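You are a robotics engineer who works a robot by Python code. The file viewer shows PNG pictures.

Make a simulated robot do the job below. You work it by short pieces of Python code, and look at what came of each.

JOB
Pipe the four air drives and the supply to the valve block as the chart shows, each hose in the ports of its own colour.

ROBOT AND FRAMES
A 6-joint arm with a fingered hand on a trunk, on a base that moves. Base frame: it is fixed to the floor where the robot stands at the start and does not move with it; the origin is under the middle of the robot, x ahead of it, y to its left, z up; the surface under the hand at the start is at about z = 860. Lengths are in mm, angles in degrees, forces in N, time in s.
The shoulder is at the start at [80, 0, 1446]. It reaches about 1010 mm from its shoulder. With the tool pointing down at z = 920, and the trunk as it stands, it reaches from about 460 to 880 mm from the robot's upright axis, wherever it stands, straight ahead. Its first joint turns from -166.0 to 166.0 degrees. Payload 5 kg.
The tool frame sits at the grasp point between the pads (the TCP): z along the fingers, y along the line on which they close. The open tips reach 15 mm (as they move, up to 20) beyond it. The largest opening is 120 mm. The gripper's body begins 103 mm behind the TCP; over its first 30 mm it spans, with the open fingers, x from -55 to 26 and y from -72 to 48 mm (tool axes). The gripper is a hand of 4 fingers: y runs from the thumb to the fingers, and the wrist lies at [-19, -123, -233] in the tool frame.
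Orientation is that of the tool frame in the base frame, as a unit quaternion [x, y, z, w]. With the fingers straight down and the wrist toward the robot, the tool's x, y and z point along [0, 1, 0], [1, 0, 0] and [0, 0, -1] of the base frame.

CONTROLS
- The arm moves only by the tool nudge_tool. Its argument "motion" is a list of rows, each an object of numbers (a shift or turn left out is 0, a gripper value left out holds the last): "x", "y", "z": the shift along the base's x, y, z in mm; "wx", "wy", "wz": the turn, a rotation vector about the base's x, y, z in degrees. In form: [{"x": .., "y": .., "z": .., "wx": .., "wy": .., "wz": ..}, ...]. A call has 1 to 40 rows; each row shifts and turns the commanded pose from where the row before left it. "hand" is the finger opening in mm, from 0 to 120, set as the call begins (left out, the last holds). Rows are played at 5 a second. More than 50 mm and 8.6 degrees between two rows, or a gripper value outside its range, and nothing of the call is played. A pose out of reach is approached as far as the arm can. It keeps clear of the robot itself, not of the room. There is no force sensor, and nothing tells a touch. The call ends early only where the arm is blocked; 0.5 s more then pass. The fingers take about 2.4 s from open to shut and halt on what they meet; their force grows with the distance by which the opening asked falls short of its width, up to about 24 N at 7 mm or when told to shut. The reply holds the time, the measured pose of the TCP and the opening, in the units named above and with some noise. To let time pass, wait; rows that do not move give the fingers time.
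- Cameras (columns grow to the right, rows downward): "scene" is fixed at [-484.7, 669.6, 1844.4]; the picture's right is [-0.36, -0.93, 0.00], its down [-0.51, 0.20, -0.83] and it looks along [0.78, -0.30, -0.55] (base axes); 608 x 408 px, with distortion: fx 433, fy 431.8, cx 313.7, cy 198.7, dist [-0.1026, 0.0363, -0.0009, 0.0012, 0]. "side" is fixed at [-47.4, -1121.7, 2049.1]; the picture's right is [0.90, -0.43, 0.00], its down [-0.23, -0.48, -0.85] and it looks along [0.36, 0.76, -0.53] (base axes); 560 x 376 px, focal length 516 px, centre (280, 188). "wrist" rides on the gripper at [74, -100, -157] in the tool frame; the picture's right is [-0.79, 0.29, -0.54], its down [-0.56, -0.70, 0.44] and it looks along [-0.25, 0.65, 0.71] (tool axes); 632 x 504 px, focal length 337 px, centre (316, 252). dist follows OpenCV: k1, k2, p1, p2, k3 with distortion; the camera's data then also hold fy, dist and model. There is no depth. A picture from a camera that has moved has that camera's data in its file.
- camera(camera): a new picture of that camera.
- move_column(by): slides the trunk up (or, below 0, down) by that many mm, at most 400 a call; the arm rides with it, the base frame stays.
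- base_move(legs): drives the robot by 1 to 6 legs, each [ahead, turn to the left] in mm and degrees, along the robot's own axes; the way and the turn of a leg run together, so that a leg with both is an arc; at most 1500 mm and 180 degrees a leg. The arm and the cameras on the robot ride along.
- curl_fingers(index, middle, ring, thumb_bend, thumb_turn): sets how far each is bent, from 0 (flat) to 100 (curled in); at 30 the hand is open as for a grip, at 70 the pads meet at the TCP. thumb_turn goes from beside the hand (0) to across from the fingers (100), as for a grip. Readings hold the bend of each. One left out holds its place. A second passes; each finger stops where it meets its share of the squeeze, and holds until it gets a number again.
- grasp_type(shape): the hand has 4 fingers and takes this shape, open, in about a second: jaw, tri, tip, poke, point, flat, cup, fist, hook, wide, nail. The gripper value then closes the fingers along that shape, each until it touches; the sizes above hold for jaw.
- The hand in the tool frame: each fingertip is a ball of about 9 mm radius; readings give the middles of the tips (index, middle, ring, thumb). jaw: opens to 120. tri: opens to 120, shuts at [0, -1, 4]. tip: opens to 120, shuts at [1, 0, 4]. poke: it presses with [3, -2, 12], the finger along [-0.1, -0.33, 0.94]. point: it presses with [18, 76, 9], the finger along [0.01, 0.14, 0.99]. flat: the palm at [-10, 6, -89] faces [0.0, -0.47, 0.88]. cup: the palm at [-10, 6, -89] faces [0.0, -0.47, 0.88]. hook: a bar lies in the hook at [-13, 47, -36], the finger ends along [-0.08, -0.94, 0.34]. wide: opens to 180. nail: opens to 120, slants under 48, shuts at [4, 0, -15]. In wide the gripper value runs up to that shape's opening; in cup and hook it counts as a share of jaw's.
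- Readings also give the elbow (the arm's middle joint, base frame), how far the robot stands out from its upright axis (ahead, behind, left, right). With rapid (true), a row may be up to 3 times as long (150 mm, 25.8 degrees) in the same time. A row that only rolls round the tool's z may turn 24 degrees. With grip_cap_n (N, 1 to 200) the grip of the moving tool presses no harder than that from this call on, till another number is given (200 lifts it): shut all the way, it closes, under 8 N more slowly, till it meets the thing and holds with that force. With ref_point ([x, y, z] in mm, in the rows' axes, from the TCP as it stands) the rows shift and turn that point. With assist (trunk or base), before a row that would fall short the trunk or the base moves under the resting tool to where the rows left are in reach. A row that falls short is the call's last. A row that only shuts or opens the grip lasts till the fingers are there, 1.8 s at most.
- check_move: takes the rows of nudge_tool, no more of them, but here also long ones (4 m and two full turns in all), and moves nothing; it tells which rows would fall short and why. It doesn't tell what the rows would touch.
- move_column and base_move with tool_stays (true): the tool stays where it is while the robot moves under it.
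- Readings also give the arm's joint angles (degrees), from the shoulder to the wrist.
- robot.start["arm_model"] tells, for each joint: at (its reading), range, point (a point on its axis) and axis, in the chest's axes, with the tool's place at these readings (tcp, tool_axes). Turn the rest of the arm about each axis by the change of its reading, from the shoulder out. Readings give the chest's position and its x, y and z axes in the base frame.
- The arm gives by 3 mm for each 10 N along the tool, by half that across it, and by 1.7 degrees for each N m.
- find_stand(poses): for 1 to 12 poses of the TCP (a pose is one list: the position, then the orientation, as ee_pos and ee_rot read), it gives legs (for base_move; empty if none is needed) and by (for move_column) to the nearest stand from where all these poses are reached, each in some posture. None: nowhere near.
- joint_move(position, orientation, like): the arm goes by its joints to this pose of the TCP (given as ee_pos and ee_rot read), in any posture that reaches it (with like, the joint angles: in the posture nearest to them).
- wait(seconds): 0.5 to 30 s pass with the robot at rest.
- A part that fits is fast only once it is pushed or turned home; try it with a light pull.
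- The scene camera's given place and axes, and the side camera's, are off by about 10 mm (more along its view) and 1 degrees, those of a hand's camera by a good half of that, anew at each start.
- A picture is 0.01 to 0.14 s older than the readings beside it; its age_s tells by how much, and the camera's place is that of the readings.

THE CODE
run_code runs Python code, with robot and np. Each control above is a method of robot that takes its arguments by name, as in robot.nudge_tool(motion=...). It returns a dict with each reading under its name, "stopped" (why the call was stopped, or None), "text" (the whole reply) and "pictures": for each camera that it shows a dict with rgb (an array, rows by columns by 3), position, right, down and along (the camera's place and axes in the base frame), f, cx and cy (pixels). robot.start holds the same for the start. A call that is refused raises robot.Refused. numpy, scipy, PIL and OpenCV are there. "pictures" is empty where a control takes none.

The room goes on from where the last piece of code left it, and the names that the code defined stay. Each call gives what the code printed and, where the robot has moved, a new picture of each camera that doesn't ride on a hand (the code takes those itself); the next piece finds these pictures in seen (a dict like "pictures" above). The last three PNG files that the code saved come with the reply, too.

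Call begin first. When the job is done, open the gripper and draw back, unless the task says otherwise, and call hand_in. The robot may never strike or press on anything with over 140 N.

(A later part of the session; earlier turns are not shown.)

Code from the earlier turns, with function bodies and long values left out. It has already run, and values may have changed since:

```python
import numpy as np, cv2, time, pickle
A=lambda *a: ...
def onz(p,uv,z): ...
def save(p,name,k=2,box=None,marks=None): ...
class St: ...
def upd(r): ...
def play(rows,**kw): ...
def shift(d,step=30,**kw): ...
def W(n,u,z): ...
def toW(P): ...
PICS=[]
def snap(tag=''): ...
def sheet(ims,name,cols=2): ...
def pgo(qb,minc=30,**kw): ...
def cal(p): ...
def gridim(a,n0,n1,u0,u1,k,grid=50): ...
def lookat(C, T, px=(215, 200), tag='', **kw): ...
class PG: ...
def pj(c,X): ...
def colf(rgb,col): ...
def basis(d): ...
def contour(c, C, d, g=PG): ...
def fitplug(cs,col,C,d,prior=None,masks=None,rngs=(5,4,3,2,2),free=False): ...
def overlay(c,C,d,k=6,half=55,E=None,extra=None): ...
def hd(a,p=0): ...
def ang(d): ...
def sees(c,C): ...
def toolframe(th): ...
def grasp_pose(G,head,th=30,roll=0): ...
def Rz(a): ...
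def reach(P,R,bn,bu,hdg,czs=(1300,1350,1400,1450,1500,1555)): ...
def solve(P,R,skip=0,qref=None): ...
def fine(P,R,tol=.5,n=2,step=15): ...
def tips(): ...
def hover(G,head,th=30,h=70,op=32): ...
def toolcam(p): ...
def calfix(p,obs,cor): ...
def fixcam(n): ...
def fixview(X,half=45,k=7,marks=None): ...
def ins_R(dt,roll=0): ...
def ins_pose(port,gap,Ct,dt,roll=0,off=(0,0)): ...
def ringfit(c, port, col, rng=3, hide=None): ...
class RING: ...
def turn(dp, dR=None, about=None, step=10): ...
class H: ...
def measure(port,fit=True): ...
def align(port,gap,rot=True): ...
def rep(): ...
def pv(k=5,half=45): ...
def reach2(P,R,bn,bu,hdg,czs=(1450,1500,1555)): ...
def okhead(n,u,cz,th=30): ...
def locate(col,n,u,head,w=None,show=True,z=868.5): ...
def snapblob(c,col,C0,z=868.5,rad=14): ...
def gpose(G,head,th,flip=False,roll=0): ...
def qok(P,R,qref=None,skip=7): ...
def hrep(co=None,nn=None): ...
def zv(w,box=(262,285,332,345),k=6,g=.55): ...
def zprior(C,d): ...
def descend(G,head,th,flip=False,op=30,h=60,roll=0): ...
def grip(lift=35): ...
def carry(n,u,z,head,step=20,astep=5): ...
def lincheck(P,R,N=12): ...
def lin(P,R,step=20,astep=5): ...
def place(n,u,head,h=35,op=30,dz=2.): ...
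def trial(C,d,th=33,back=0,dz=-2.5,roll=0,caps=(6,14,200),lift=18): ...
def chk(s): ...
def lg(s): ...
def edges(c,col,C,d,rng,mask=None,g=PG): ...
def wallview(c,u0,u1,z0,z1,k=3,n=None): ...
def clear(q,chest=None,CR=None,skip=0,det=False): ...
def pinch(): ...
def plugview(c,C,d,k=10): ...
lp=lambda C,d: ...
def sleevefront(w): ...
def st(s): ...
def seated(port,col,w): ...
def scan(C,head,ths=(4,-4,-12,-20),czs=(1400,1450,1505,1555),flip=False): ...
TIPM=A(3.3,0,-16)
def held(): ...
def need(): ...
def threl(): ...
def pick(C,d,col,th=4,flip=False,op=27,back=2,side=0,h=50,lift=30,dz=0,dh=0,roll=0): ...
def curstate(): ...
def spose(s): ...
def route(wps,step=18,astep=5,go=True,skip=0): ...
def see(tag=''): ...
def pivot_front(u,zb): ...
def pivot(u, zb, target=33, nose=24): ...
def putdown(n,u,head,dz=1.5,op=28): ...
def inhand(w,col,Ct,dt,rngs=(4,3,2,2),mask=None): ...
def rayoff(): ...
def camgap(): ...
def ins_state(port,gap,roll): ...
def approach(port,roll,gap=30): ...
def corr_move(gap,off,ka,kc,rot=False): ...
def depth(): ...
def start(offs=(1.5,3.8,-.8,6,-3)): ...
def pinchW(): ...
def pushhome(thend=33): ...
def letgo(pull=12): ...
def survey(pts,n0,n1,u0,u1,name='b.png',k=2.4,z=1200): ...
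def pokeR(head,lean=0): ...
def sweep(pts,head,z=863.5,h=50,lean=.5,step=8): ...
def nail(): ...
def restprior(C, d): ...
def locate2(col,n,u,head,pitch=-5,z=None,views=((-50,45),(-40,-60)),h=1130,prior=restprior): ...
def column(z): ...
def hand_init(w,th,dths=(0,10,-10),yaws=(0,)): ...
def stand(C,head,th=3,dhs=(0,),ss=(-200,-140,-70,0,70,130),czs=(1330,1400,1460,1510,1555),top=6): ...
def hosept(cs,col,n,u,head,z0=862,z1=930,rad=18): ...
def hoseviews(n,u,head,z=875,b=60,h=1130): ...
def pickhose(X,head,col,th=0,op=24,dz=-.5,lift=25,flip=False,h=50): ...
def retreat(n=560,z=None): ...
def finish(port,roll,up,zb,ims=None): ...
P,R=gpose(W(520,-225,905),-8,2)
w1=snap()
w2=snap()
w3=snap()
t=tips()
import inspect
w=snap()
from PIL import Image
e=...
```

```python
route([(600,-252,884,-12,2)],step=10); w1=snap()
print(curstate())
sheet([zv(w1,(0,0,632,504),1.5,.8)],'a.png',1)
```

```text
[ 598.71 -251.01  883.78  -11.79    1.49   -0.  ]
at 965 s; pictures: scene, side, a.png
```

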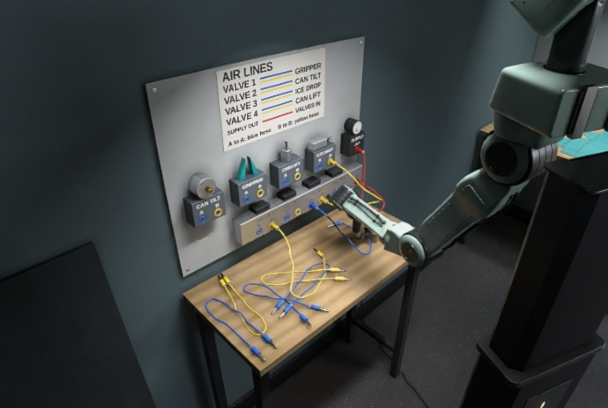

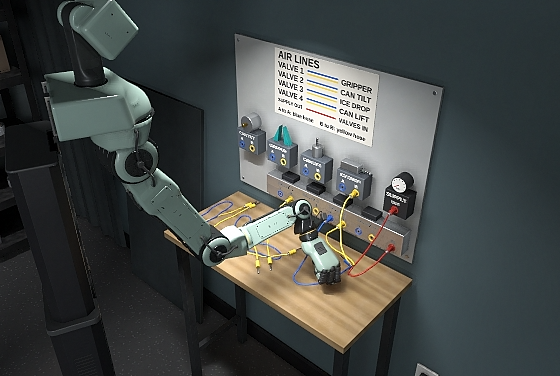

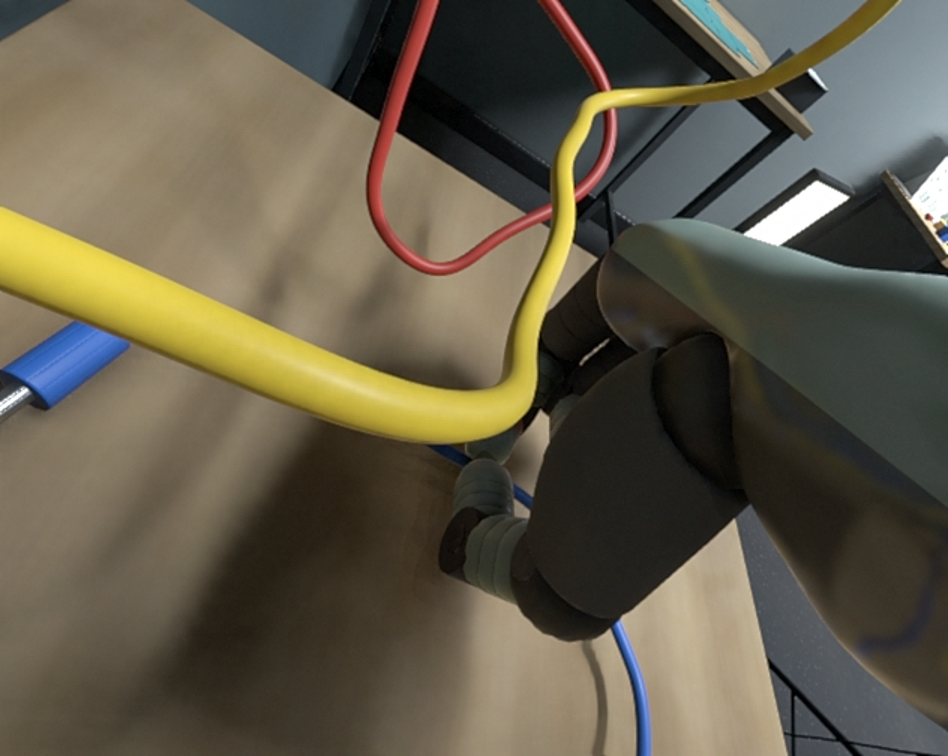

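```python
print(route([(510,-268,882,-22,2)],go=False))
route([(510,-268,882,-22,2)],step=10); w1=snap()
print(curstate())
sv=robot.camera(camera='side')['pictures']['side']; sc=robot.camera(camera='scene')['pictures']['scene']
sheet([zv(w1,(0,0,632,504),1.3,.8),save(sv,None,4.5,(250,180,430,320))],'a.png',2)
```

```text
(np.float64(15.0), array([ 510., -268.,  882.,  -22.,    2.,    0.]), array([ -10.,   13.,    0.,   84.,  -39., -100.,   95.]))
[ 509.74 -267.71  882.12  -22.1     2.29    0.01]
at 968 s; pictures: scene, side, a.png
```

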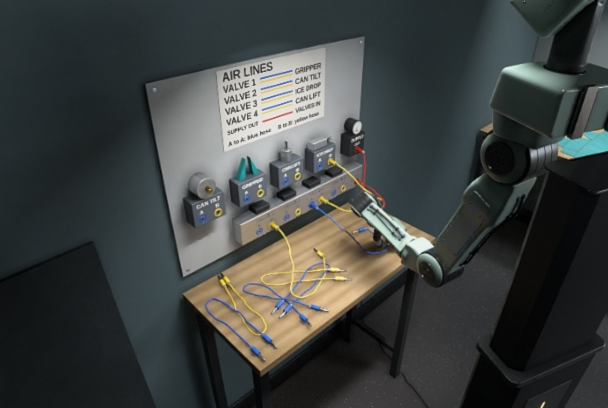

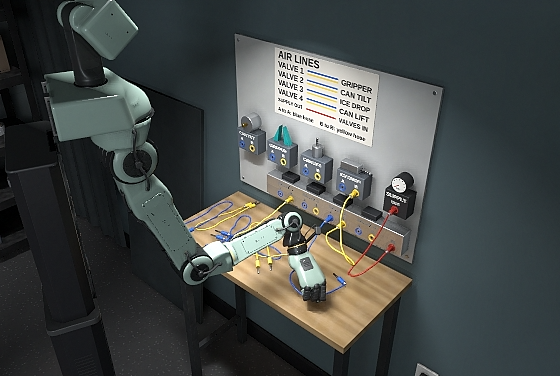

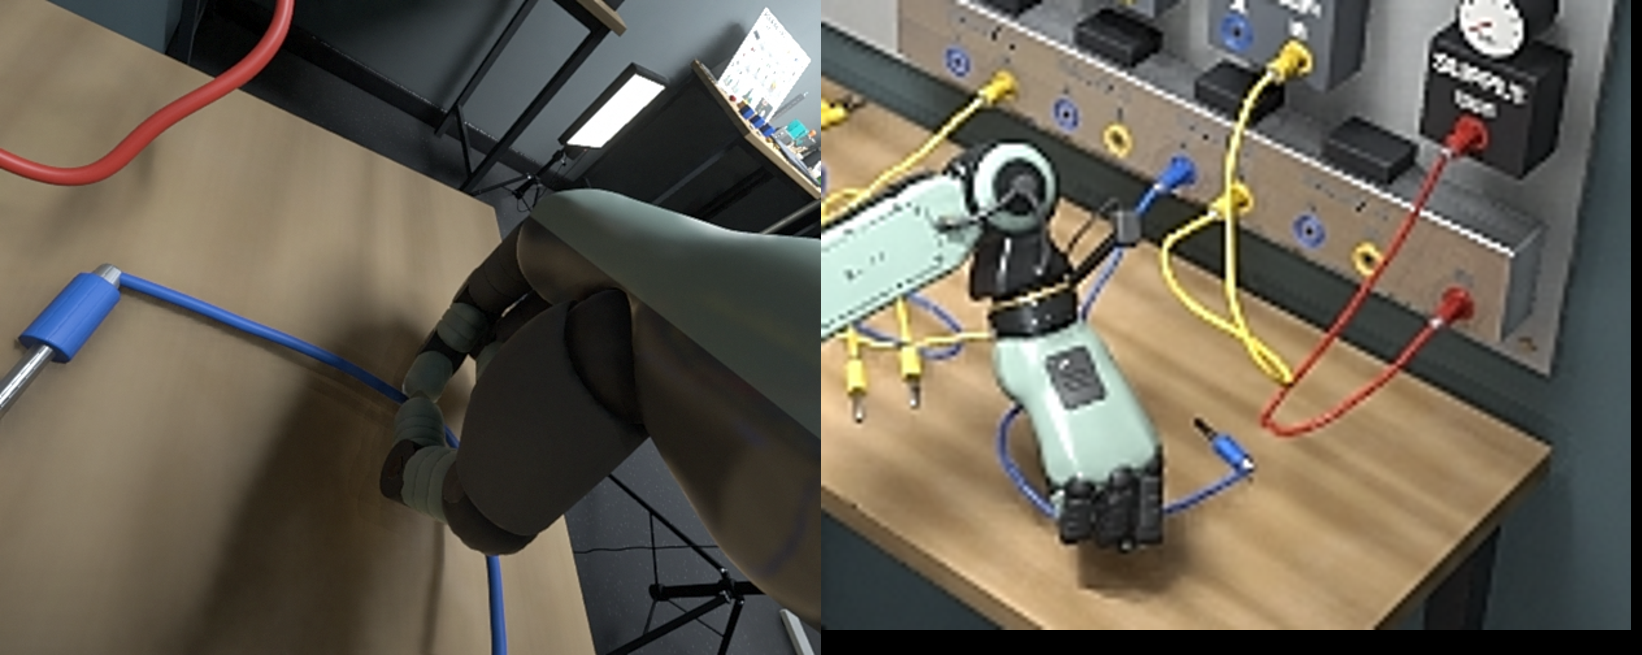

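```python
route([(510,-272,872,-24,2)],step=5)
play([{}],hand=14,grip_cap_n=200); upd(robot.wait(seconds=.7)); w1=snap()
play([{}],hand=26); upd(robot.wait(seconds=.7)); w2=snap()
shift([0,0,40],step=12); w3=snap()
sheet([zv(x,(0,0,632,504),1,.8) for x in (w1,w2,w3)],'a.png',3)
```

```text
at 975 s; pictures: scene, side, a.png
```

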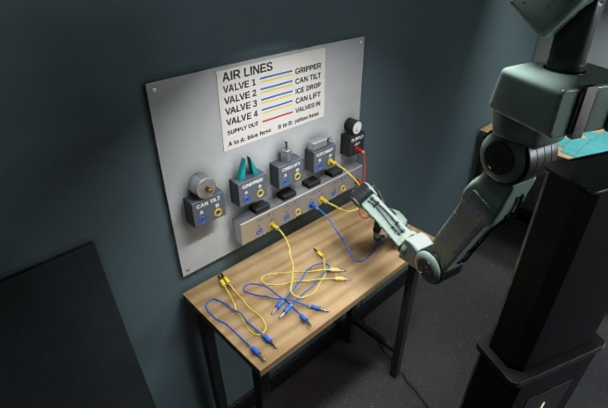

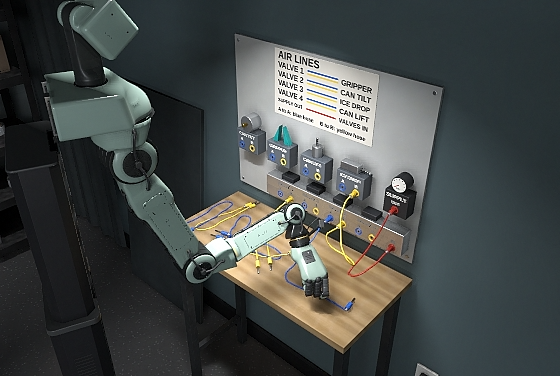

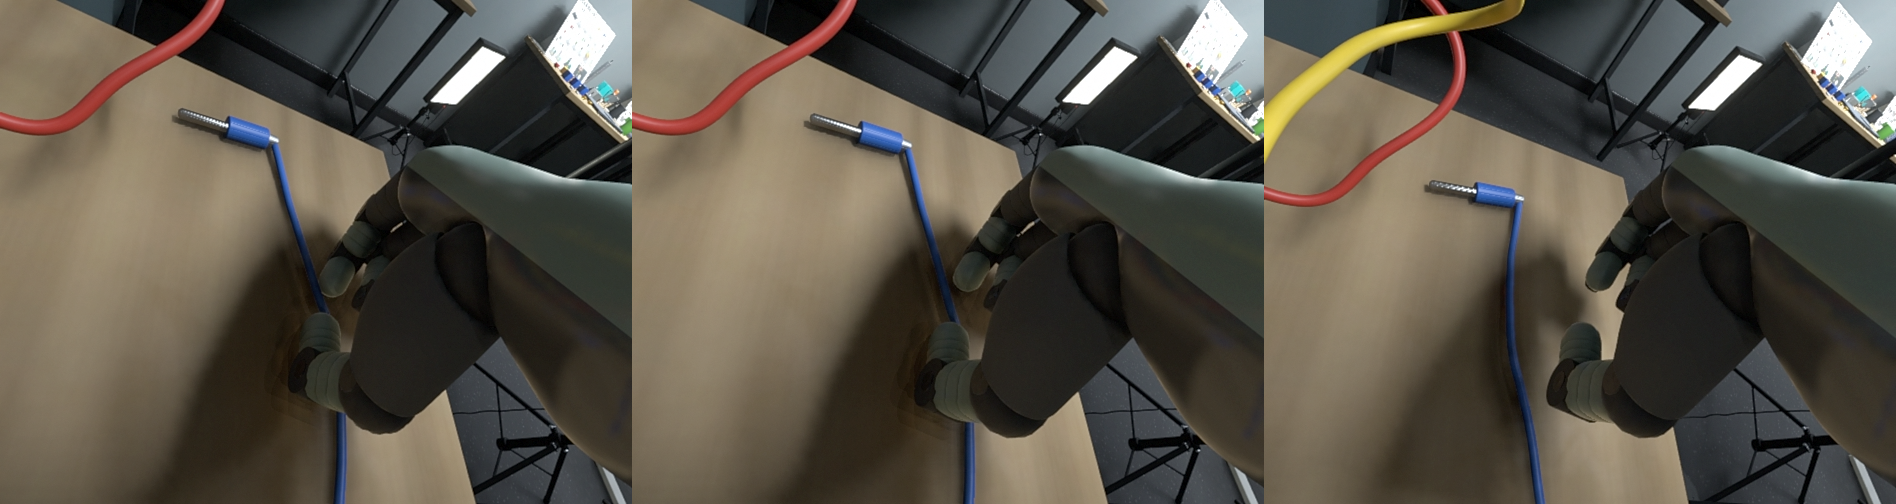

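```python
print(onz(cal(w3),(1495-1264,195),868), toW(onz(cal(w3),(1495-1264,195),868)), toW(onz(cal(w3),(1432-1264,187),864)))
X=toW(onz(cal(w3),(1495-1264,195),868)); X2=toW(onz(cal(w3),(1432-1264,187),864)); h0=np.degrees(np.arctan2(X2[1]-X[1],X2[0]-X[0])); print(h0)
C,d=locate('b',X[0],X[1],h0,w=w3)
im1=locate.im[1]
shift(W(-50,-30,40),step=20)
w4=snap()
C2,d2=locate('b',X[0],X[1],h0,w=w4)
sheet([im1]+locate.im,'a.png',3)
print(stand(C,ang(d)[0],ss=(0,)))
print(St.chest)
```

```text
[ 657.71 -118.55  868.  ] [ 557.23 -368.96  868.  ] [ 598.82 -363.39  864.  ]
7.624714770172825
plug [ 558.19 -367.5   869.24] [ -1.47 -11.37] cost 0.52 [86]
plug [ 556.47 -368.59  869.05] [ 6.89 -2.43] cost 0.32 [86]
[(27, 0, 0, 1460, 70), (27, 0, 0, 1510, 75), (27, 0, 0, 1555, 81), (21, 0, 0, 1400, 64), (13, 0, 0, 1330, 58)]
[  -0.1   -0.3 1481.3]
at 977 s; pictures: scene, side, a.png
```

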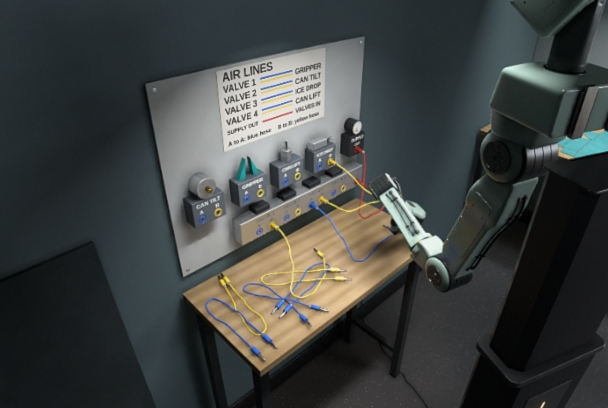

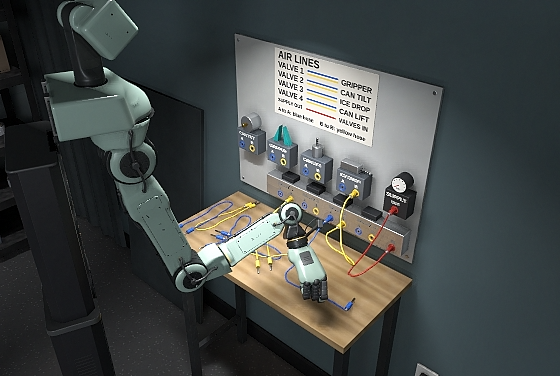

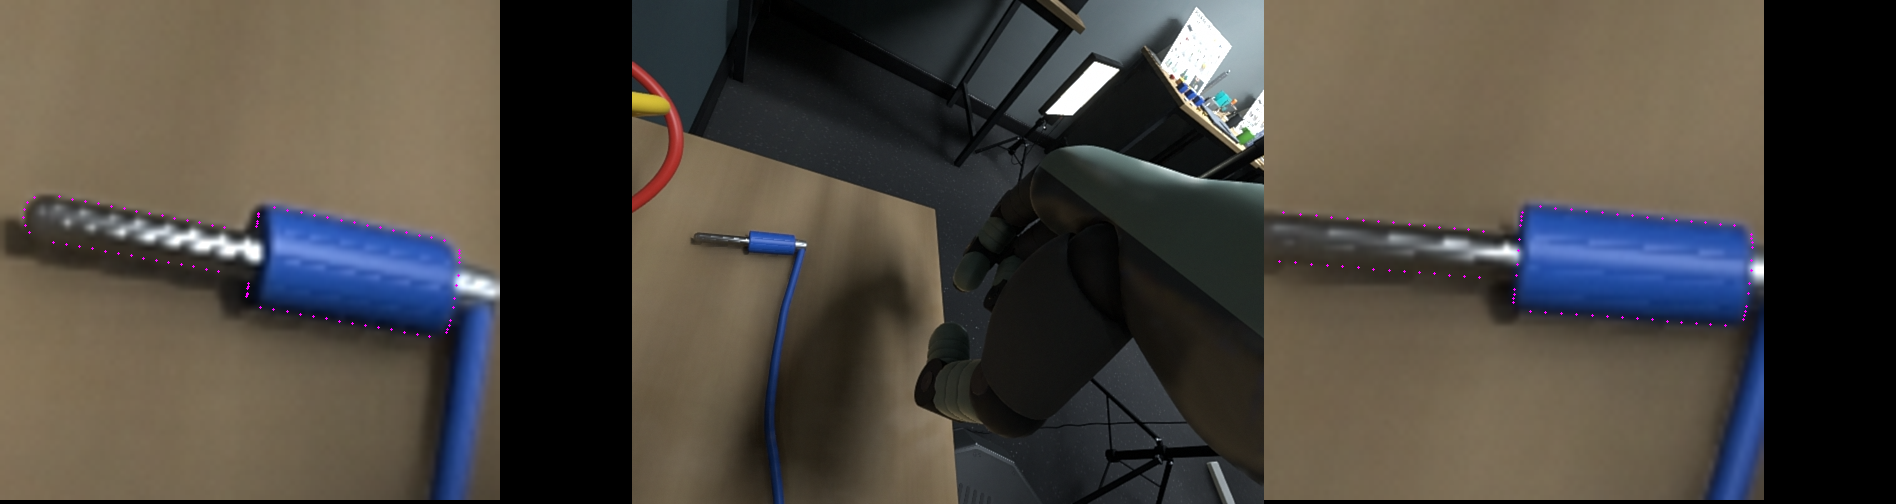

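```python
P,R=gpose(W(500,-372,960),5,3); lin(P,R); w5=snap()
cs=[cal(x) for x in (w3,w4,w5)]
C,d=fitplug(cs,'b',C2,d2,prior=restprior,rngs=(6,4,3,2,2)); print(toW(C),ang(d),fitplug.cost,fitplug.n)
C3,d3=fitplug(cs[2:],'b',C,d,prior=restprior,rngs=(6,4,3,2,2)); print(toW(C3),ang(d3),fitplug.cost,fitplug.n)
sheet([save(w5,None,1)]+[overlay(c,C,d,4,50) for c in cs],'a.png',2)
```

```text
[ 557.56 -369.71  866.86] [ 8.4 -0. ] 0.5103278117159944 [86, 86, 86]
[ 557.61 -369.39  867.73] [ 8.72 -0.  ] 0.15350866478510483 [86]
at 979 s; pictures: scene, side, a.png
```

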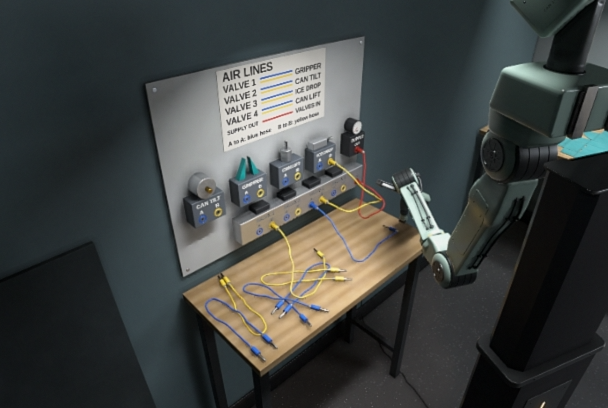

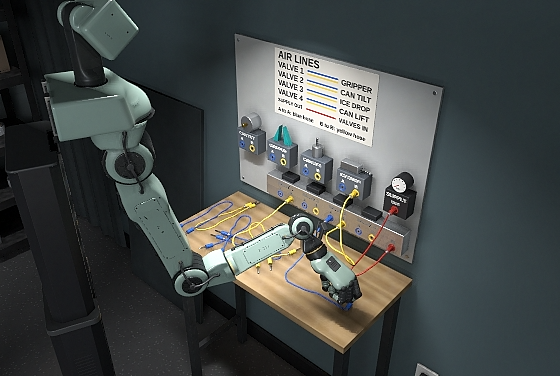

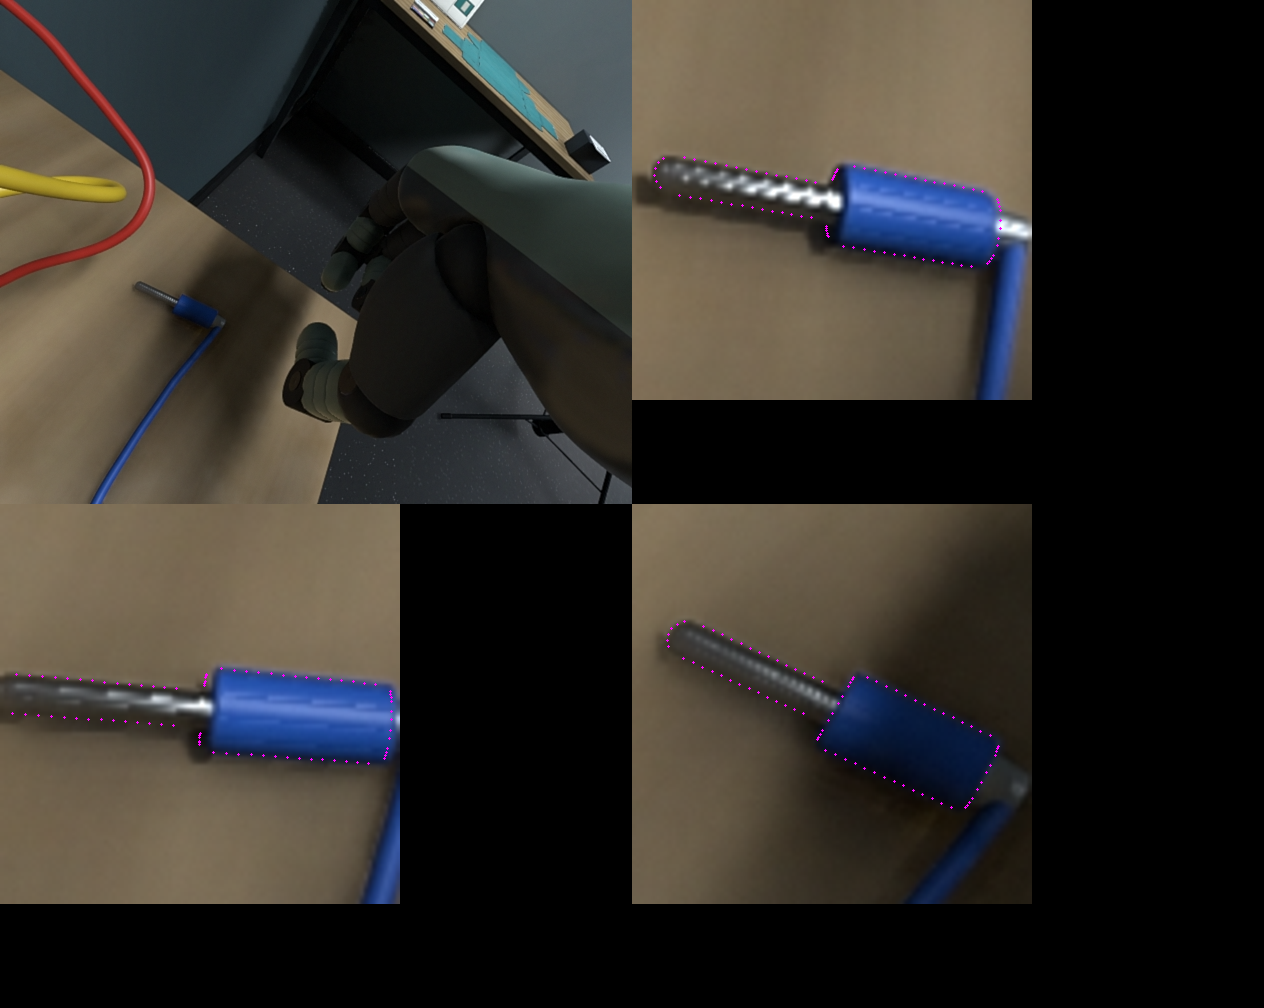

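```python
try:
    pick(C3,d3,'b',th=3,back=2.5)
finally:
    sheet(pick.im+[zv(PICS[-1],(0,0,632,504),.8,.8)],'a.png',4)
print(curstate())
```

```text
at [0.5  1.99 1.76]
in hand: th 4.2 yawoff -6.4 ahead 0.0 low 1.8 cost 0.30 [63]
[ 556.14 -366.37  900.06    8.45    3.26    0.12]
at 989 s; pictures: scene, side
```

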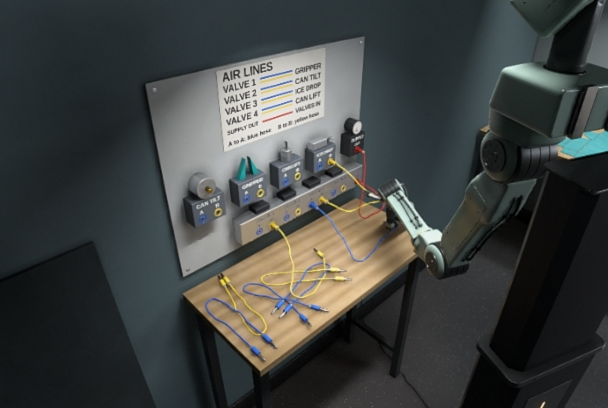

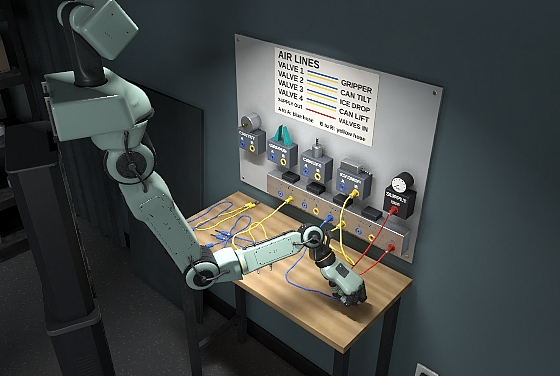

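```python
ims=[pick.im[-1]]
wp=[(490,-366,905,8,3),(485,-260,1000,0,15),(520,-120,1080,0,28),(690,-60,1085,0,28)]
print(route(wp,go=False))
route(wp[:2]); ims.append(see('mid')); ims.append(zv(H.w,(0,0,632,504),.8,.8))
route(wp[2:]); ims.append(see('front')); ims.append(zv(H.w,(0,0,632,504),.8,.8))
sheet(ims,'a.png',3)
```

```text
(np.float64(12.2), array([ 551., -109., 1081.,    0.,   28.,    0.]), array([ -31.,    5.,    0.,  124.,  -43., -103.,   89.]))
mid in hand: th 4.6 yawoff -5.4 ahead -0.4 low 2.2 cost 0.39 [64]
front in hand: th 15.1 yawoff 2.3 ahead 1.4 low 1.7 cost 0.63 [63]
at 998 s; pictures: scene, side, a.png
```

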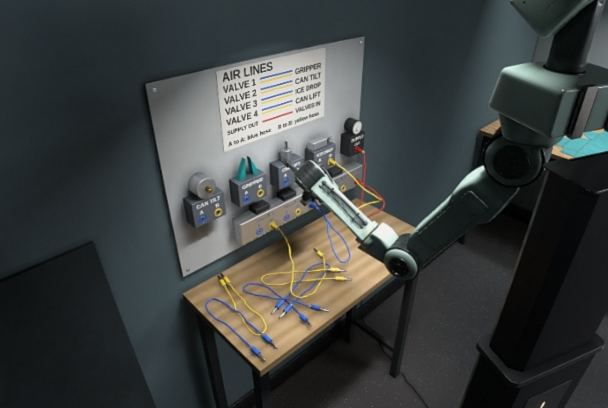

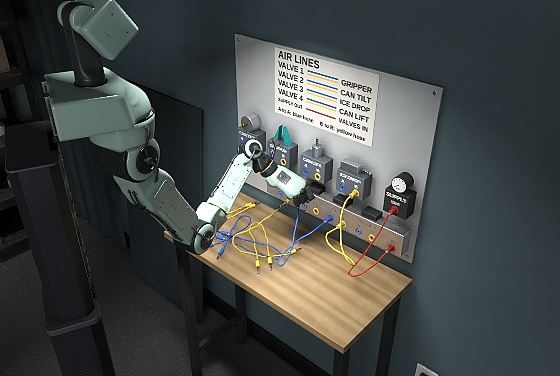

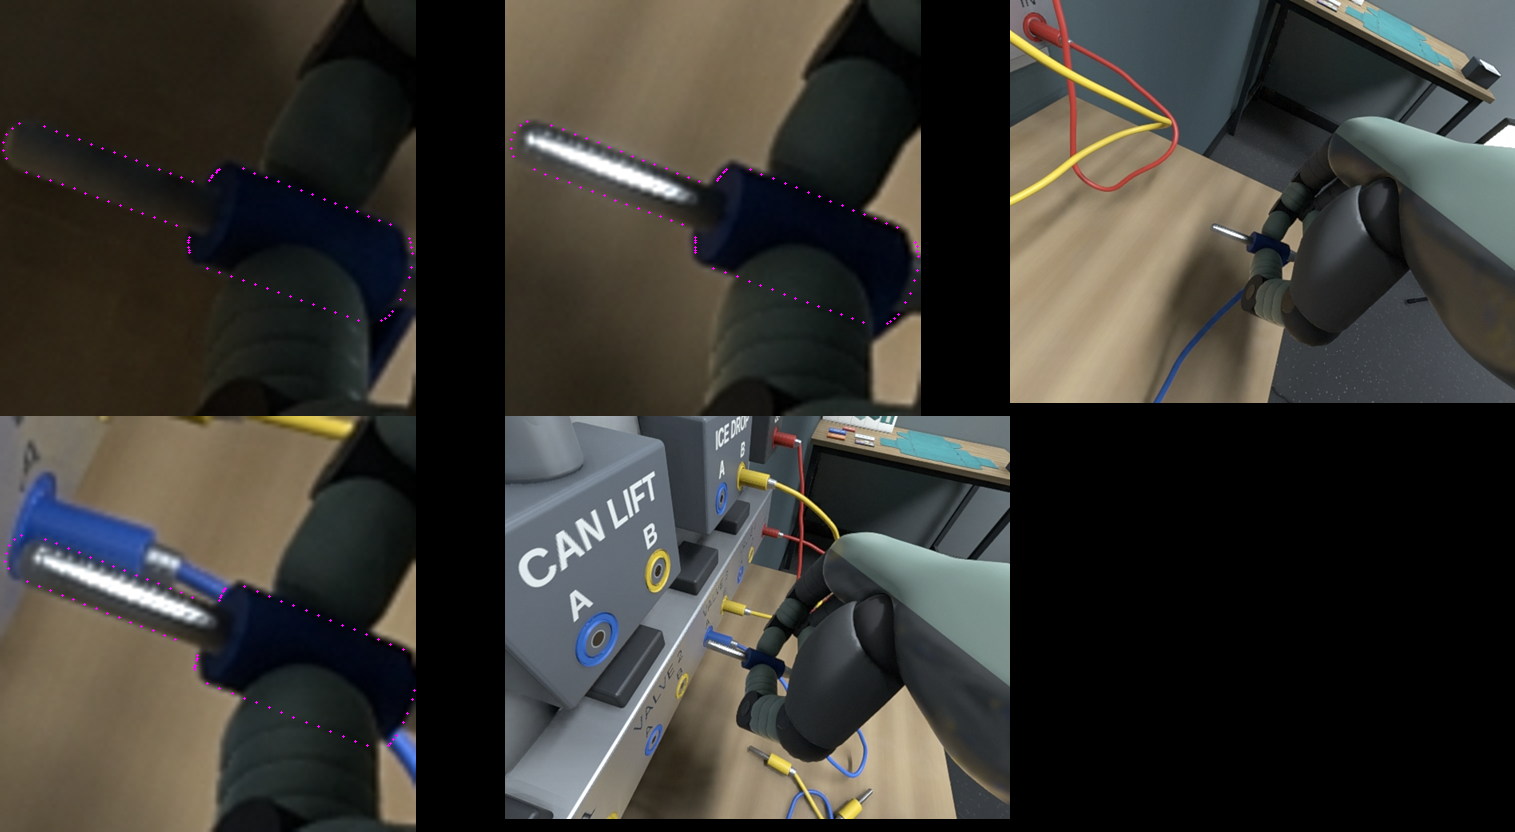

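```python
route([(690,-30,1085,0,28)]); w=snap(); hand_init(w,5); ims=[overlay(toolcam(w),H.C,H.d,4,52)]
if abs(threl()-5)<5:
    ims.append(pivot(-30,1115.2))
sheet(ims,'a.png',3); print(curstate())
```

```text
in hand: th 4.7 yawoff -5.5 ahead -0.1 low 1.7 cost 0.26 [63]
in hand: th 27.6 yawoff 1.2 ahead 0.3 low 1.7 cost 0.36 [67]
[ 702.32  -30.21 1092.49   -0.14   57.44    0.13]
at 1006 s; pictures: scene, side, a.png
```

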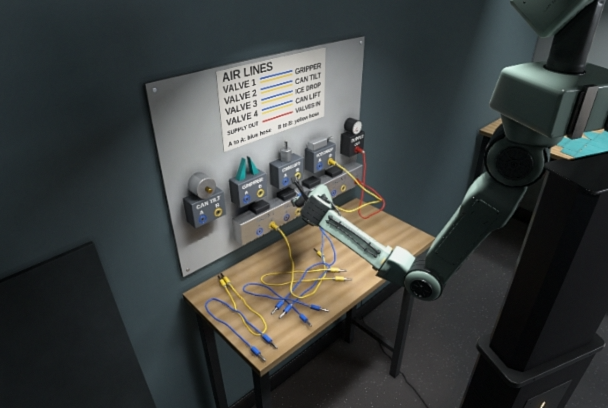

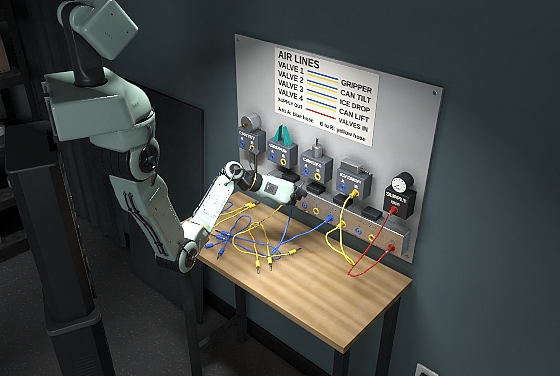

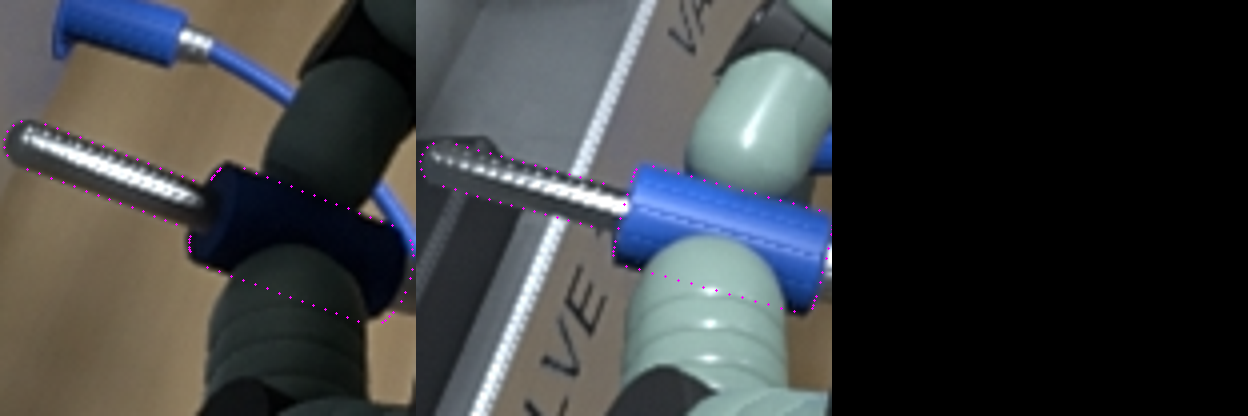

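```python
for ro in (-20,-30,-40):
    P,R=ins_state('iceA',30,ro); P2,R2=ins_state('iceA',-27,ro); q,m=qok(P2,R2)
    print(ro,lincheck(P,R),m,q)
ims=[approach('iceA',-30)]; ims.append(zv(snap(),(0,0,632,504),1,.8)); sheet(ims,'a.png',2)
```

```text
-20 24.341014970077183 14.483444510011054 [-27.69  30.53   0.    85.34 -58.47 -87.6   89.91]
-30 28.6897508973219 14.4829887326066 [-29.68  29.34   0.    81.47 -68.61 -83.87  92.64]
-40 31.69114550854532 2.4049492021420065 [-31.03  28.47   0.    76.65 -78.97 -80.92  96.43]
front in hand: th 24.3 yawoff -2.1 ahead 0.6 low 2.5 cost 0.47 [62]
at 1011 s; pictures: scene, side, a.png
```

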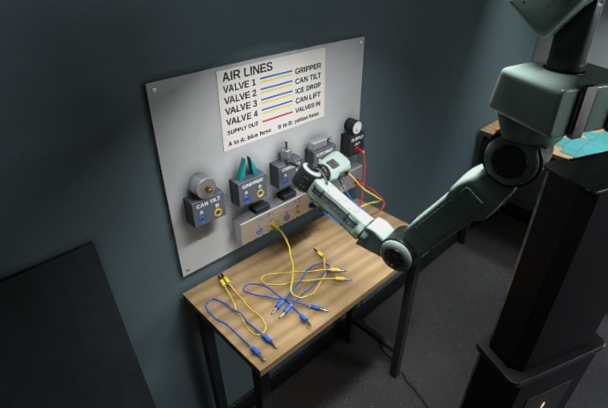

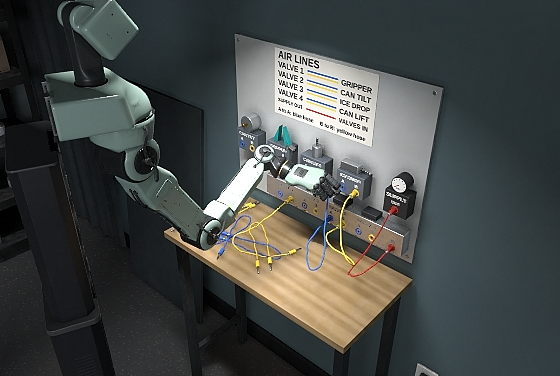

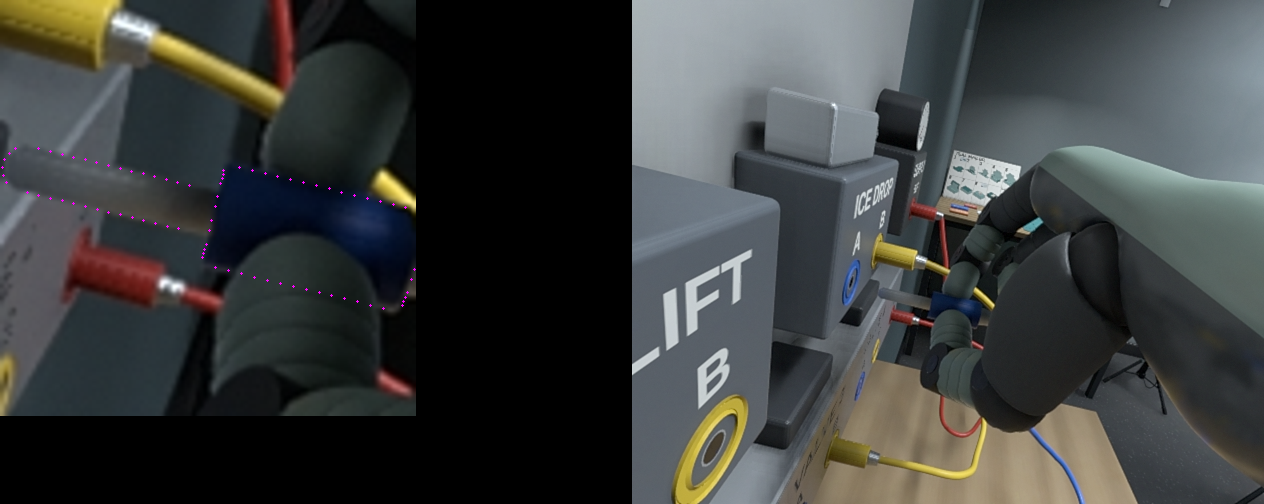

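```python
def finish2():
    ims=[]
    try:
        ok=start(); ims+=start.im[-4:]
        if ok: pushhome(); letgo(); ims+=pushhome.im[1:]+letgo.im[1:]
        else: print('NOT STARTED')
    finally: sheet([i.resize((i.width*3//4,i.height*3//4)) for i in ims],'a.png',4)
finish2()
```

```text
off 1.5 th 24.1 e [-3.1  -1.06 -0.62] along 1.2 clear 30 depth 0.8 pushed 0.4 turned 2.0
off 3.8 th 22.3 e [-2.48 -3.49 -1.69] along 3.9 clear 26 depth 0.9 pushed 1.0 turned 1.3
off -0.8 th 20.4 e [-3.24  0.13  0.98] along -0.6 clear 31 depth 4.7 pushed 0.4 turned 1.7
a [-28.18   1.09   2.19] clr 29; 5 [-24.48   1.13   1.38] clr 27; 5 [-21.89   1.32   1.48] clr 23; 5 [-14.82   1.55   3.08] clr 17; last [-13.68   1.93   4.18] clr 15; extra 15
at 1044 s; pictures: scene, side, a.png
```

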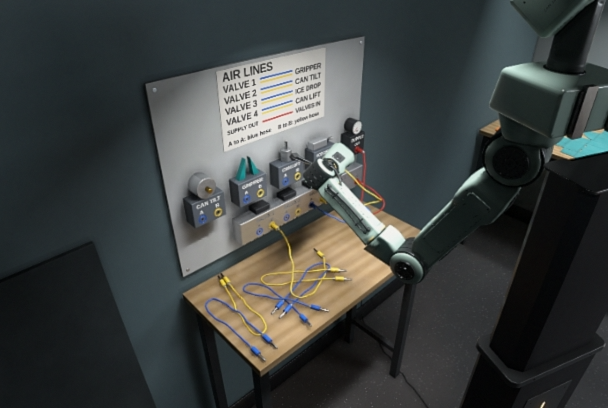

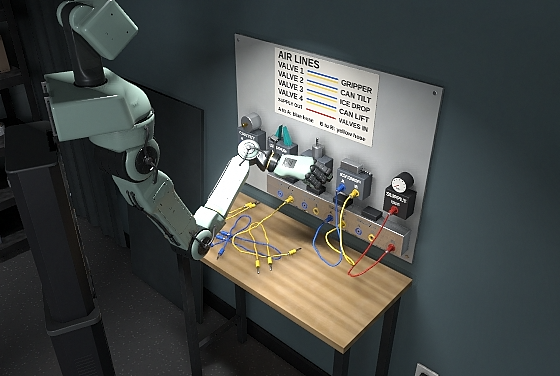

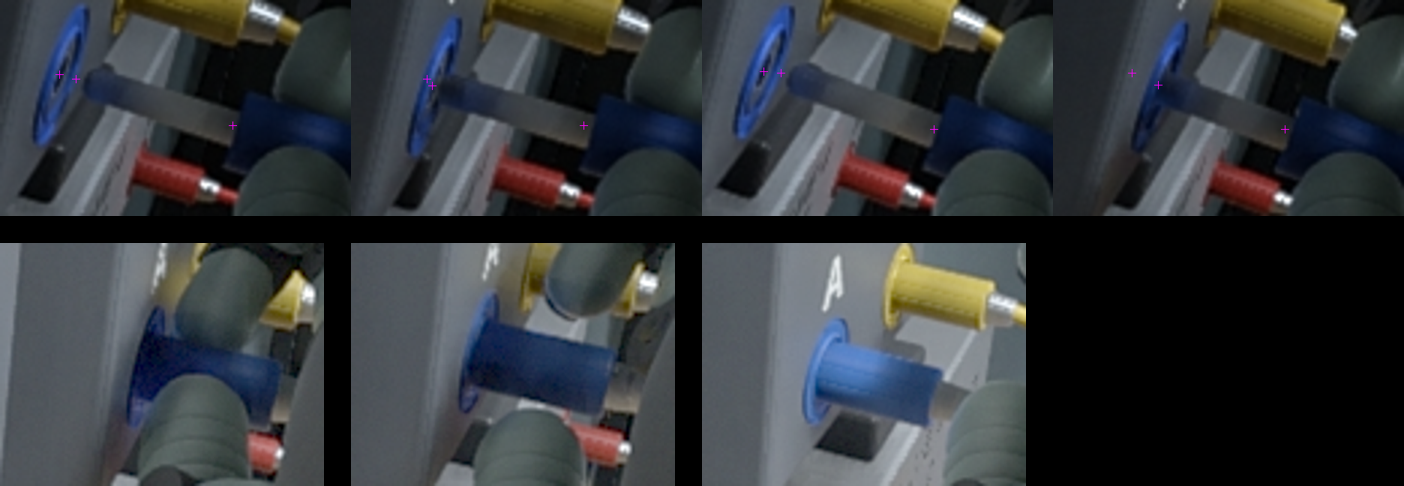

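```python
retreat(560,1170)
ws=survey([(560,-20),(600,130),(600,280),(700,300)],420,815,-130,400,'b.png',k=2.8,z=1220)
```

```text
Traceback (most recent call last):
  File "code103", line 2, in <module>
    ws=survey([(560,-20),(600,130),(600,280),(700,300)],420,815,-130,400,'b.png',k=2.8,z=1220)
  File "code61", line 6, in survey
    ws=[lookat((min(n,600)-30,u,z),(n,u,865)) for n,u in pts]; mosaic(ws,n0,n1,u0,u1,k=k,z=866).save(name); return ws
        ~~~~~~^^^^^^^^^^^^^^^^^^^^^^^^^^^^^^^
TypeError: 'NoneType' object is not subscriptable
at 1046 s; pictures: scene, side
```

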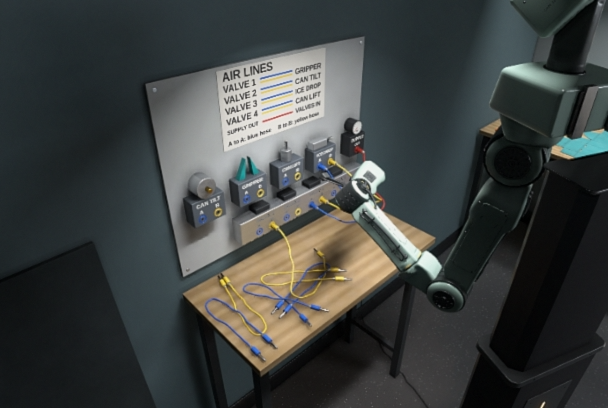

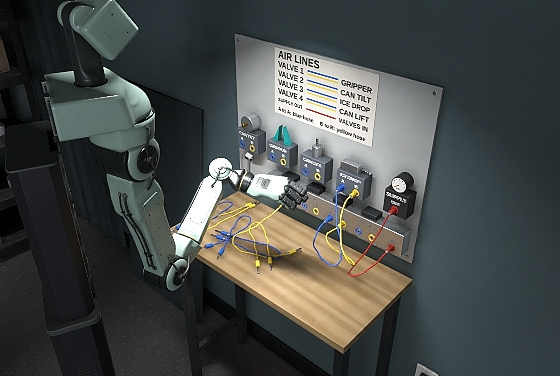

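```python
print(St.q,St.chest)
column(1555)
P,R=gpose(W(560,-30,1060),20,5); q,m=qok(P,R); print(q,m); pgo(q)
ws=survey([(560,-20),(600,130),(600,280),(700,300)],420,815,-130,400,'b.png',k=2.8,z=1200)
```

```text
[-36.5   4.1   0.  122.9 -69.7 -89.8  82.1] [   1.4    0.3 1482.2]
[ -38.27    8.39    0.    107.55  -39.09 -103.88   73.66] 11.115600641043073
at 1059 s; pictures: scene, side, b.png
```

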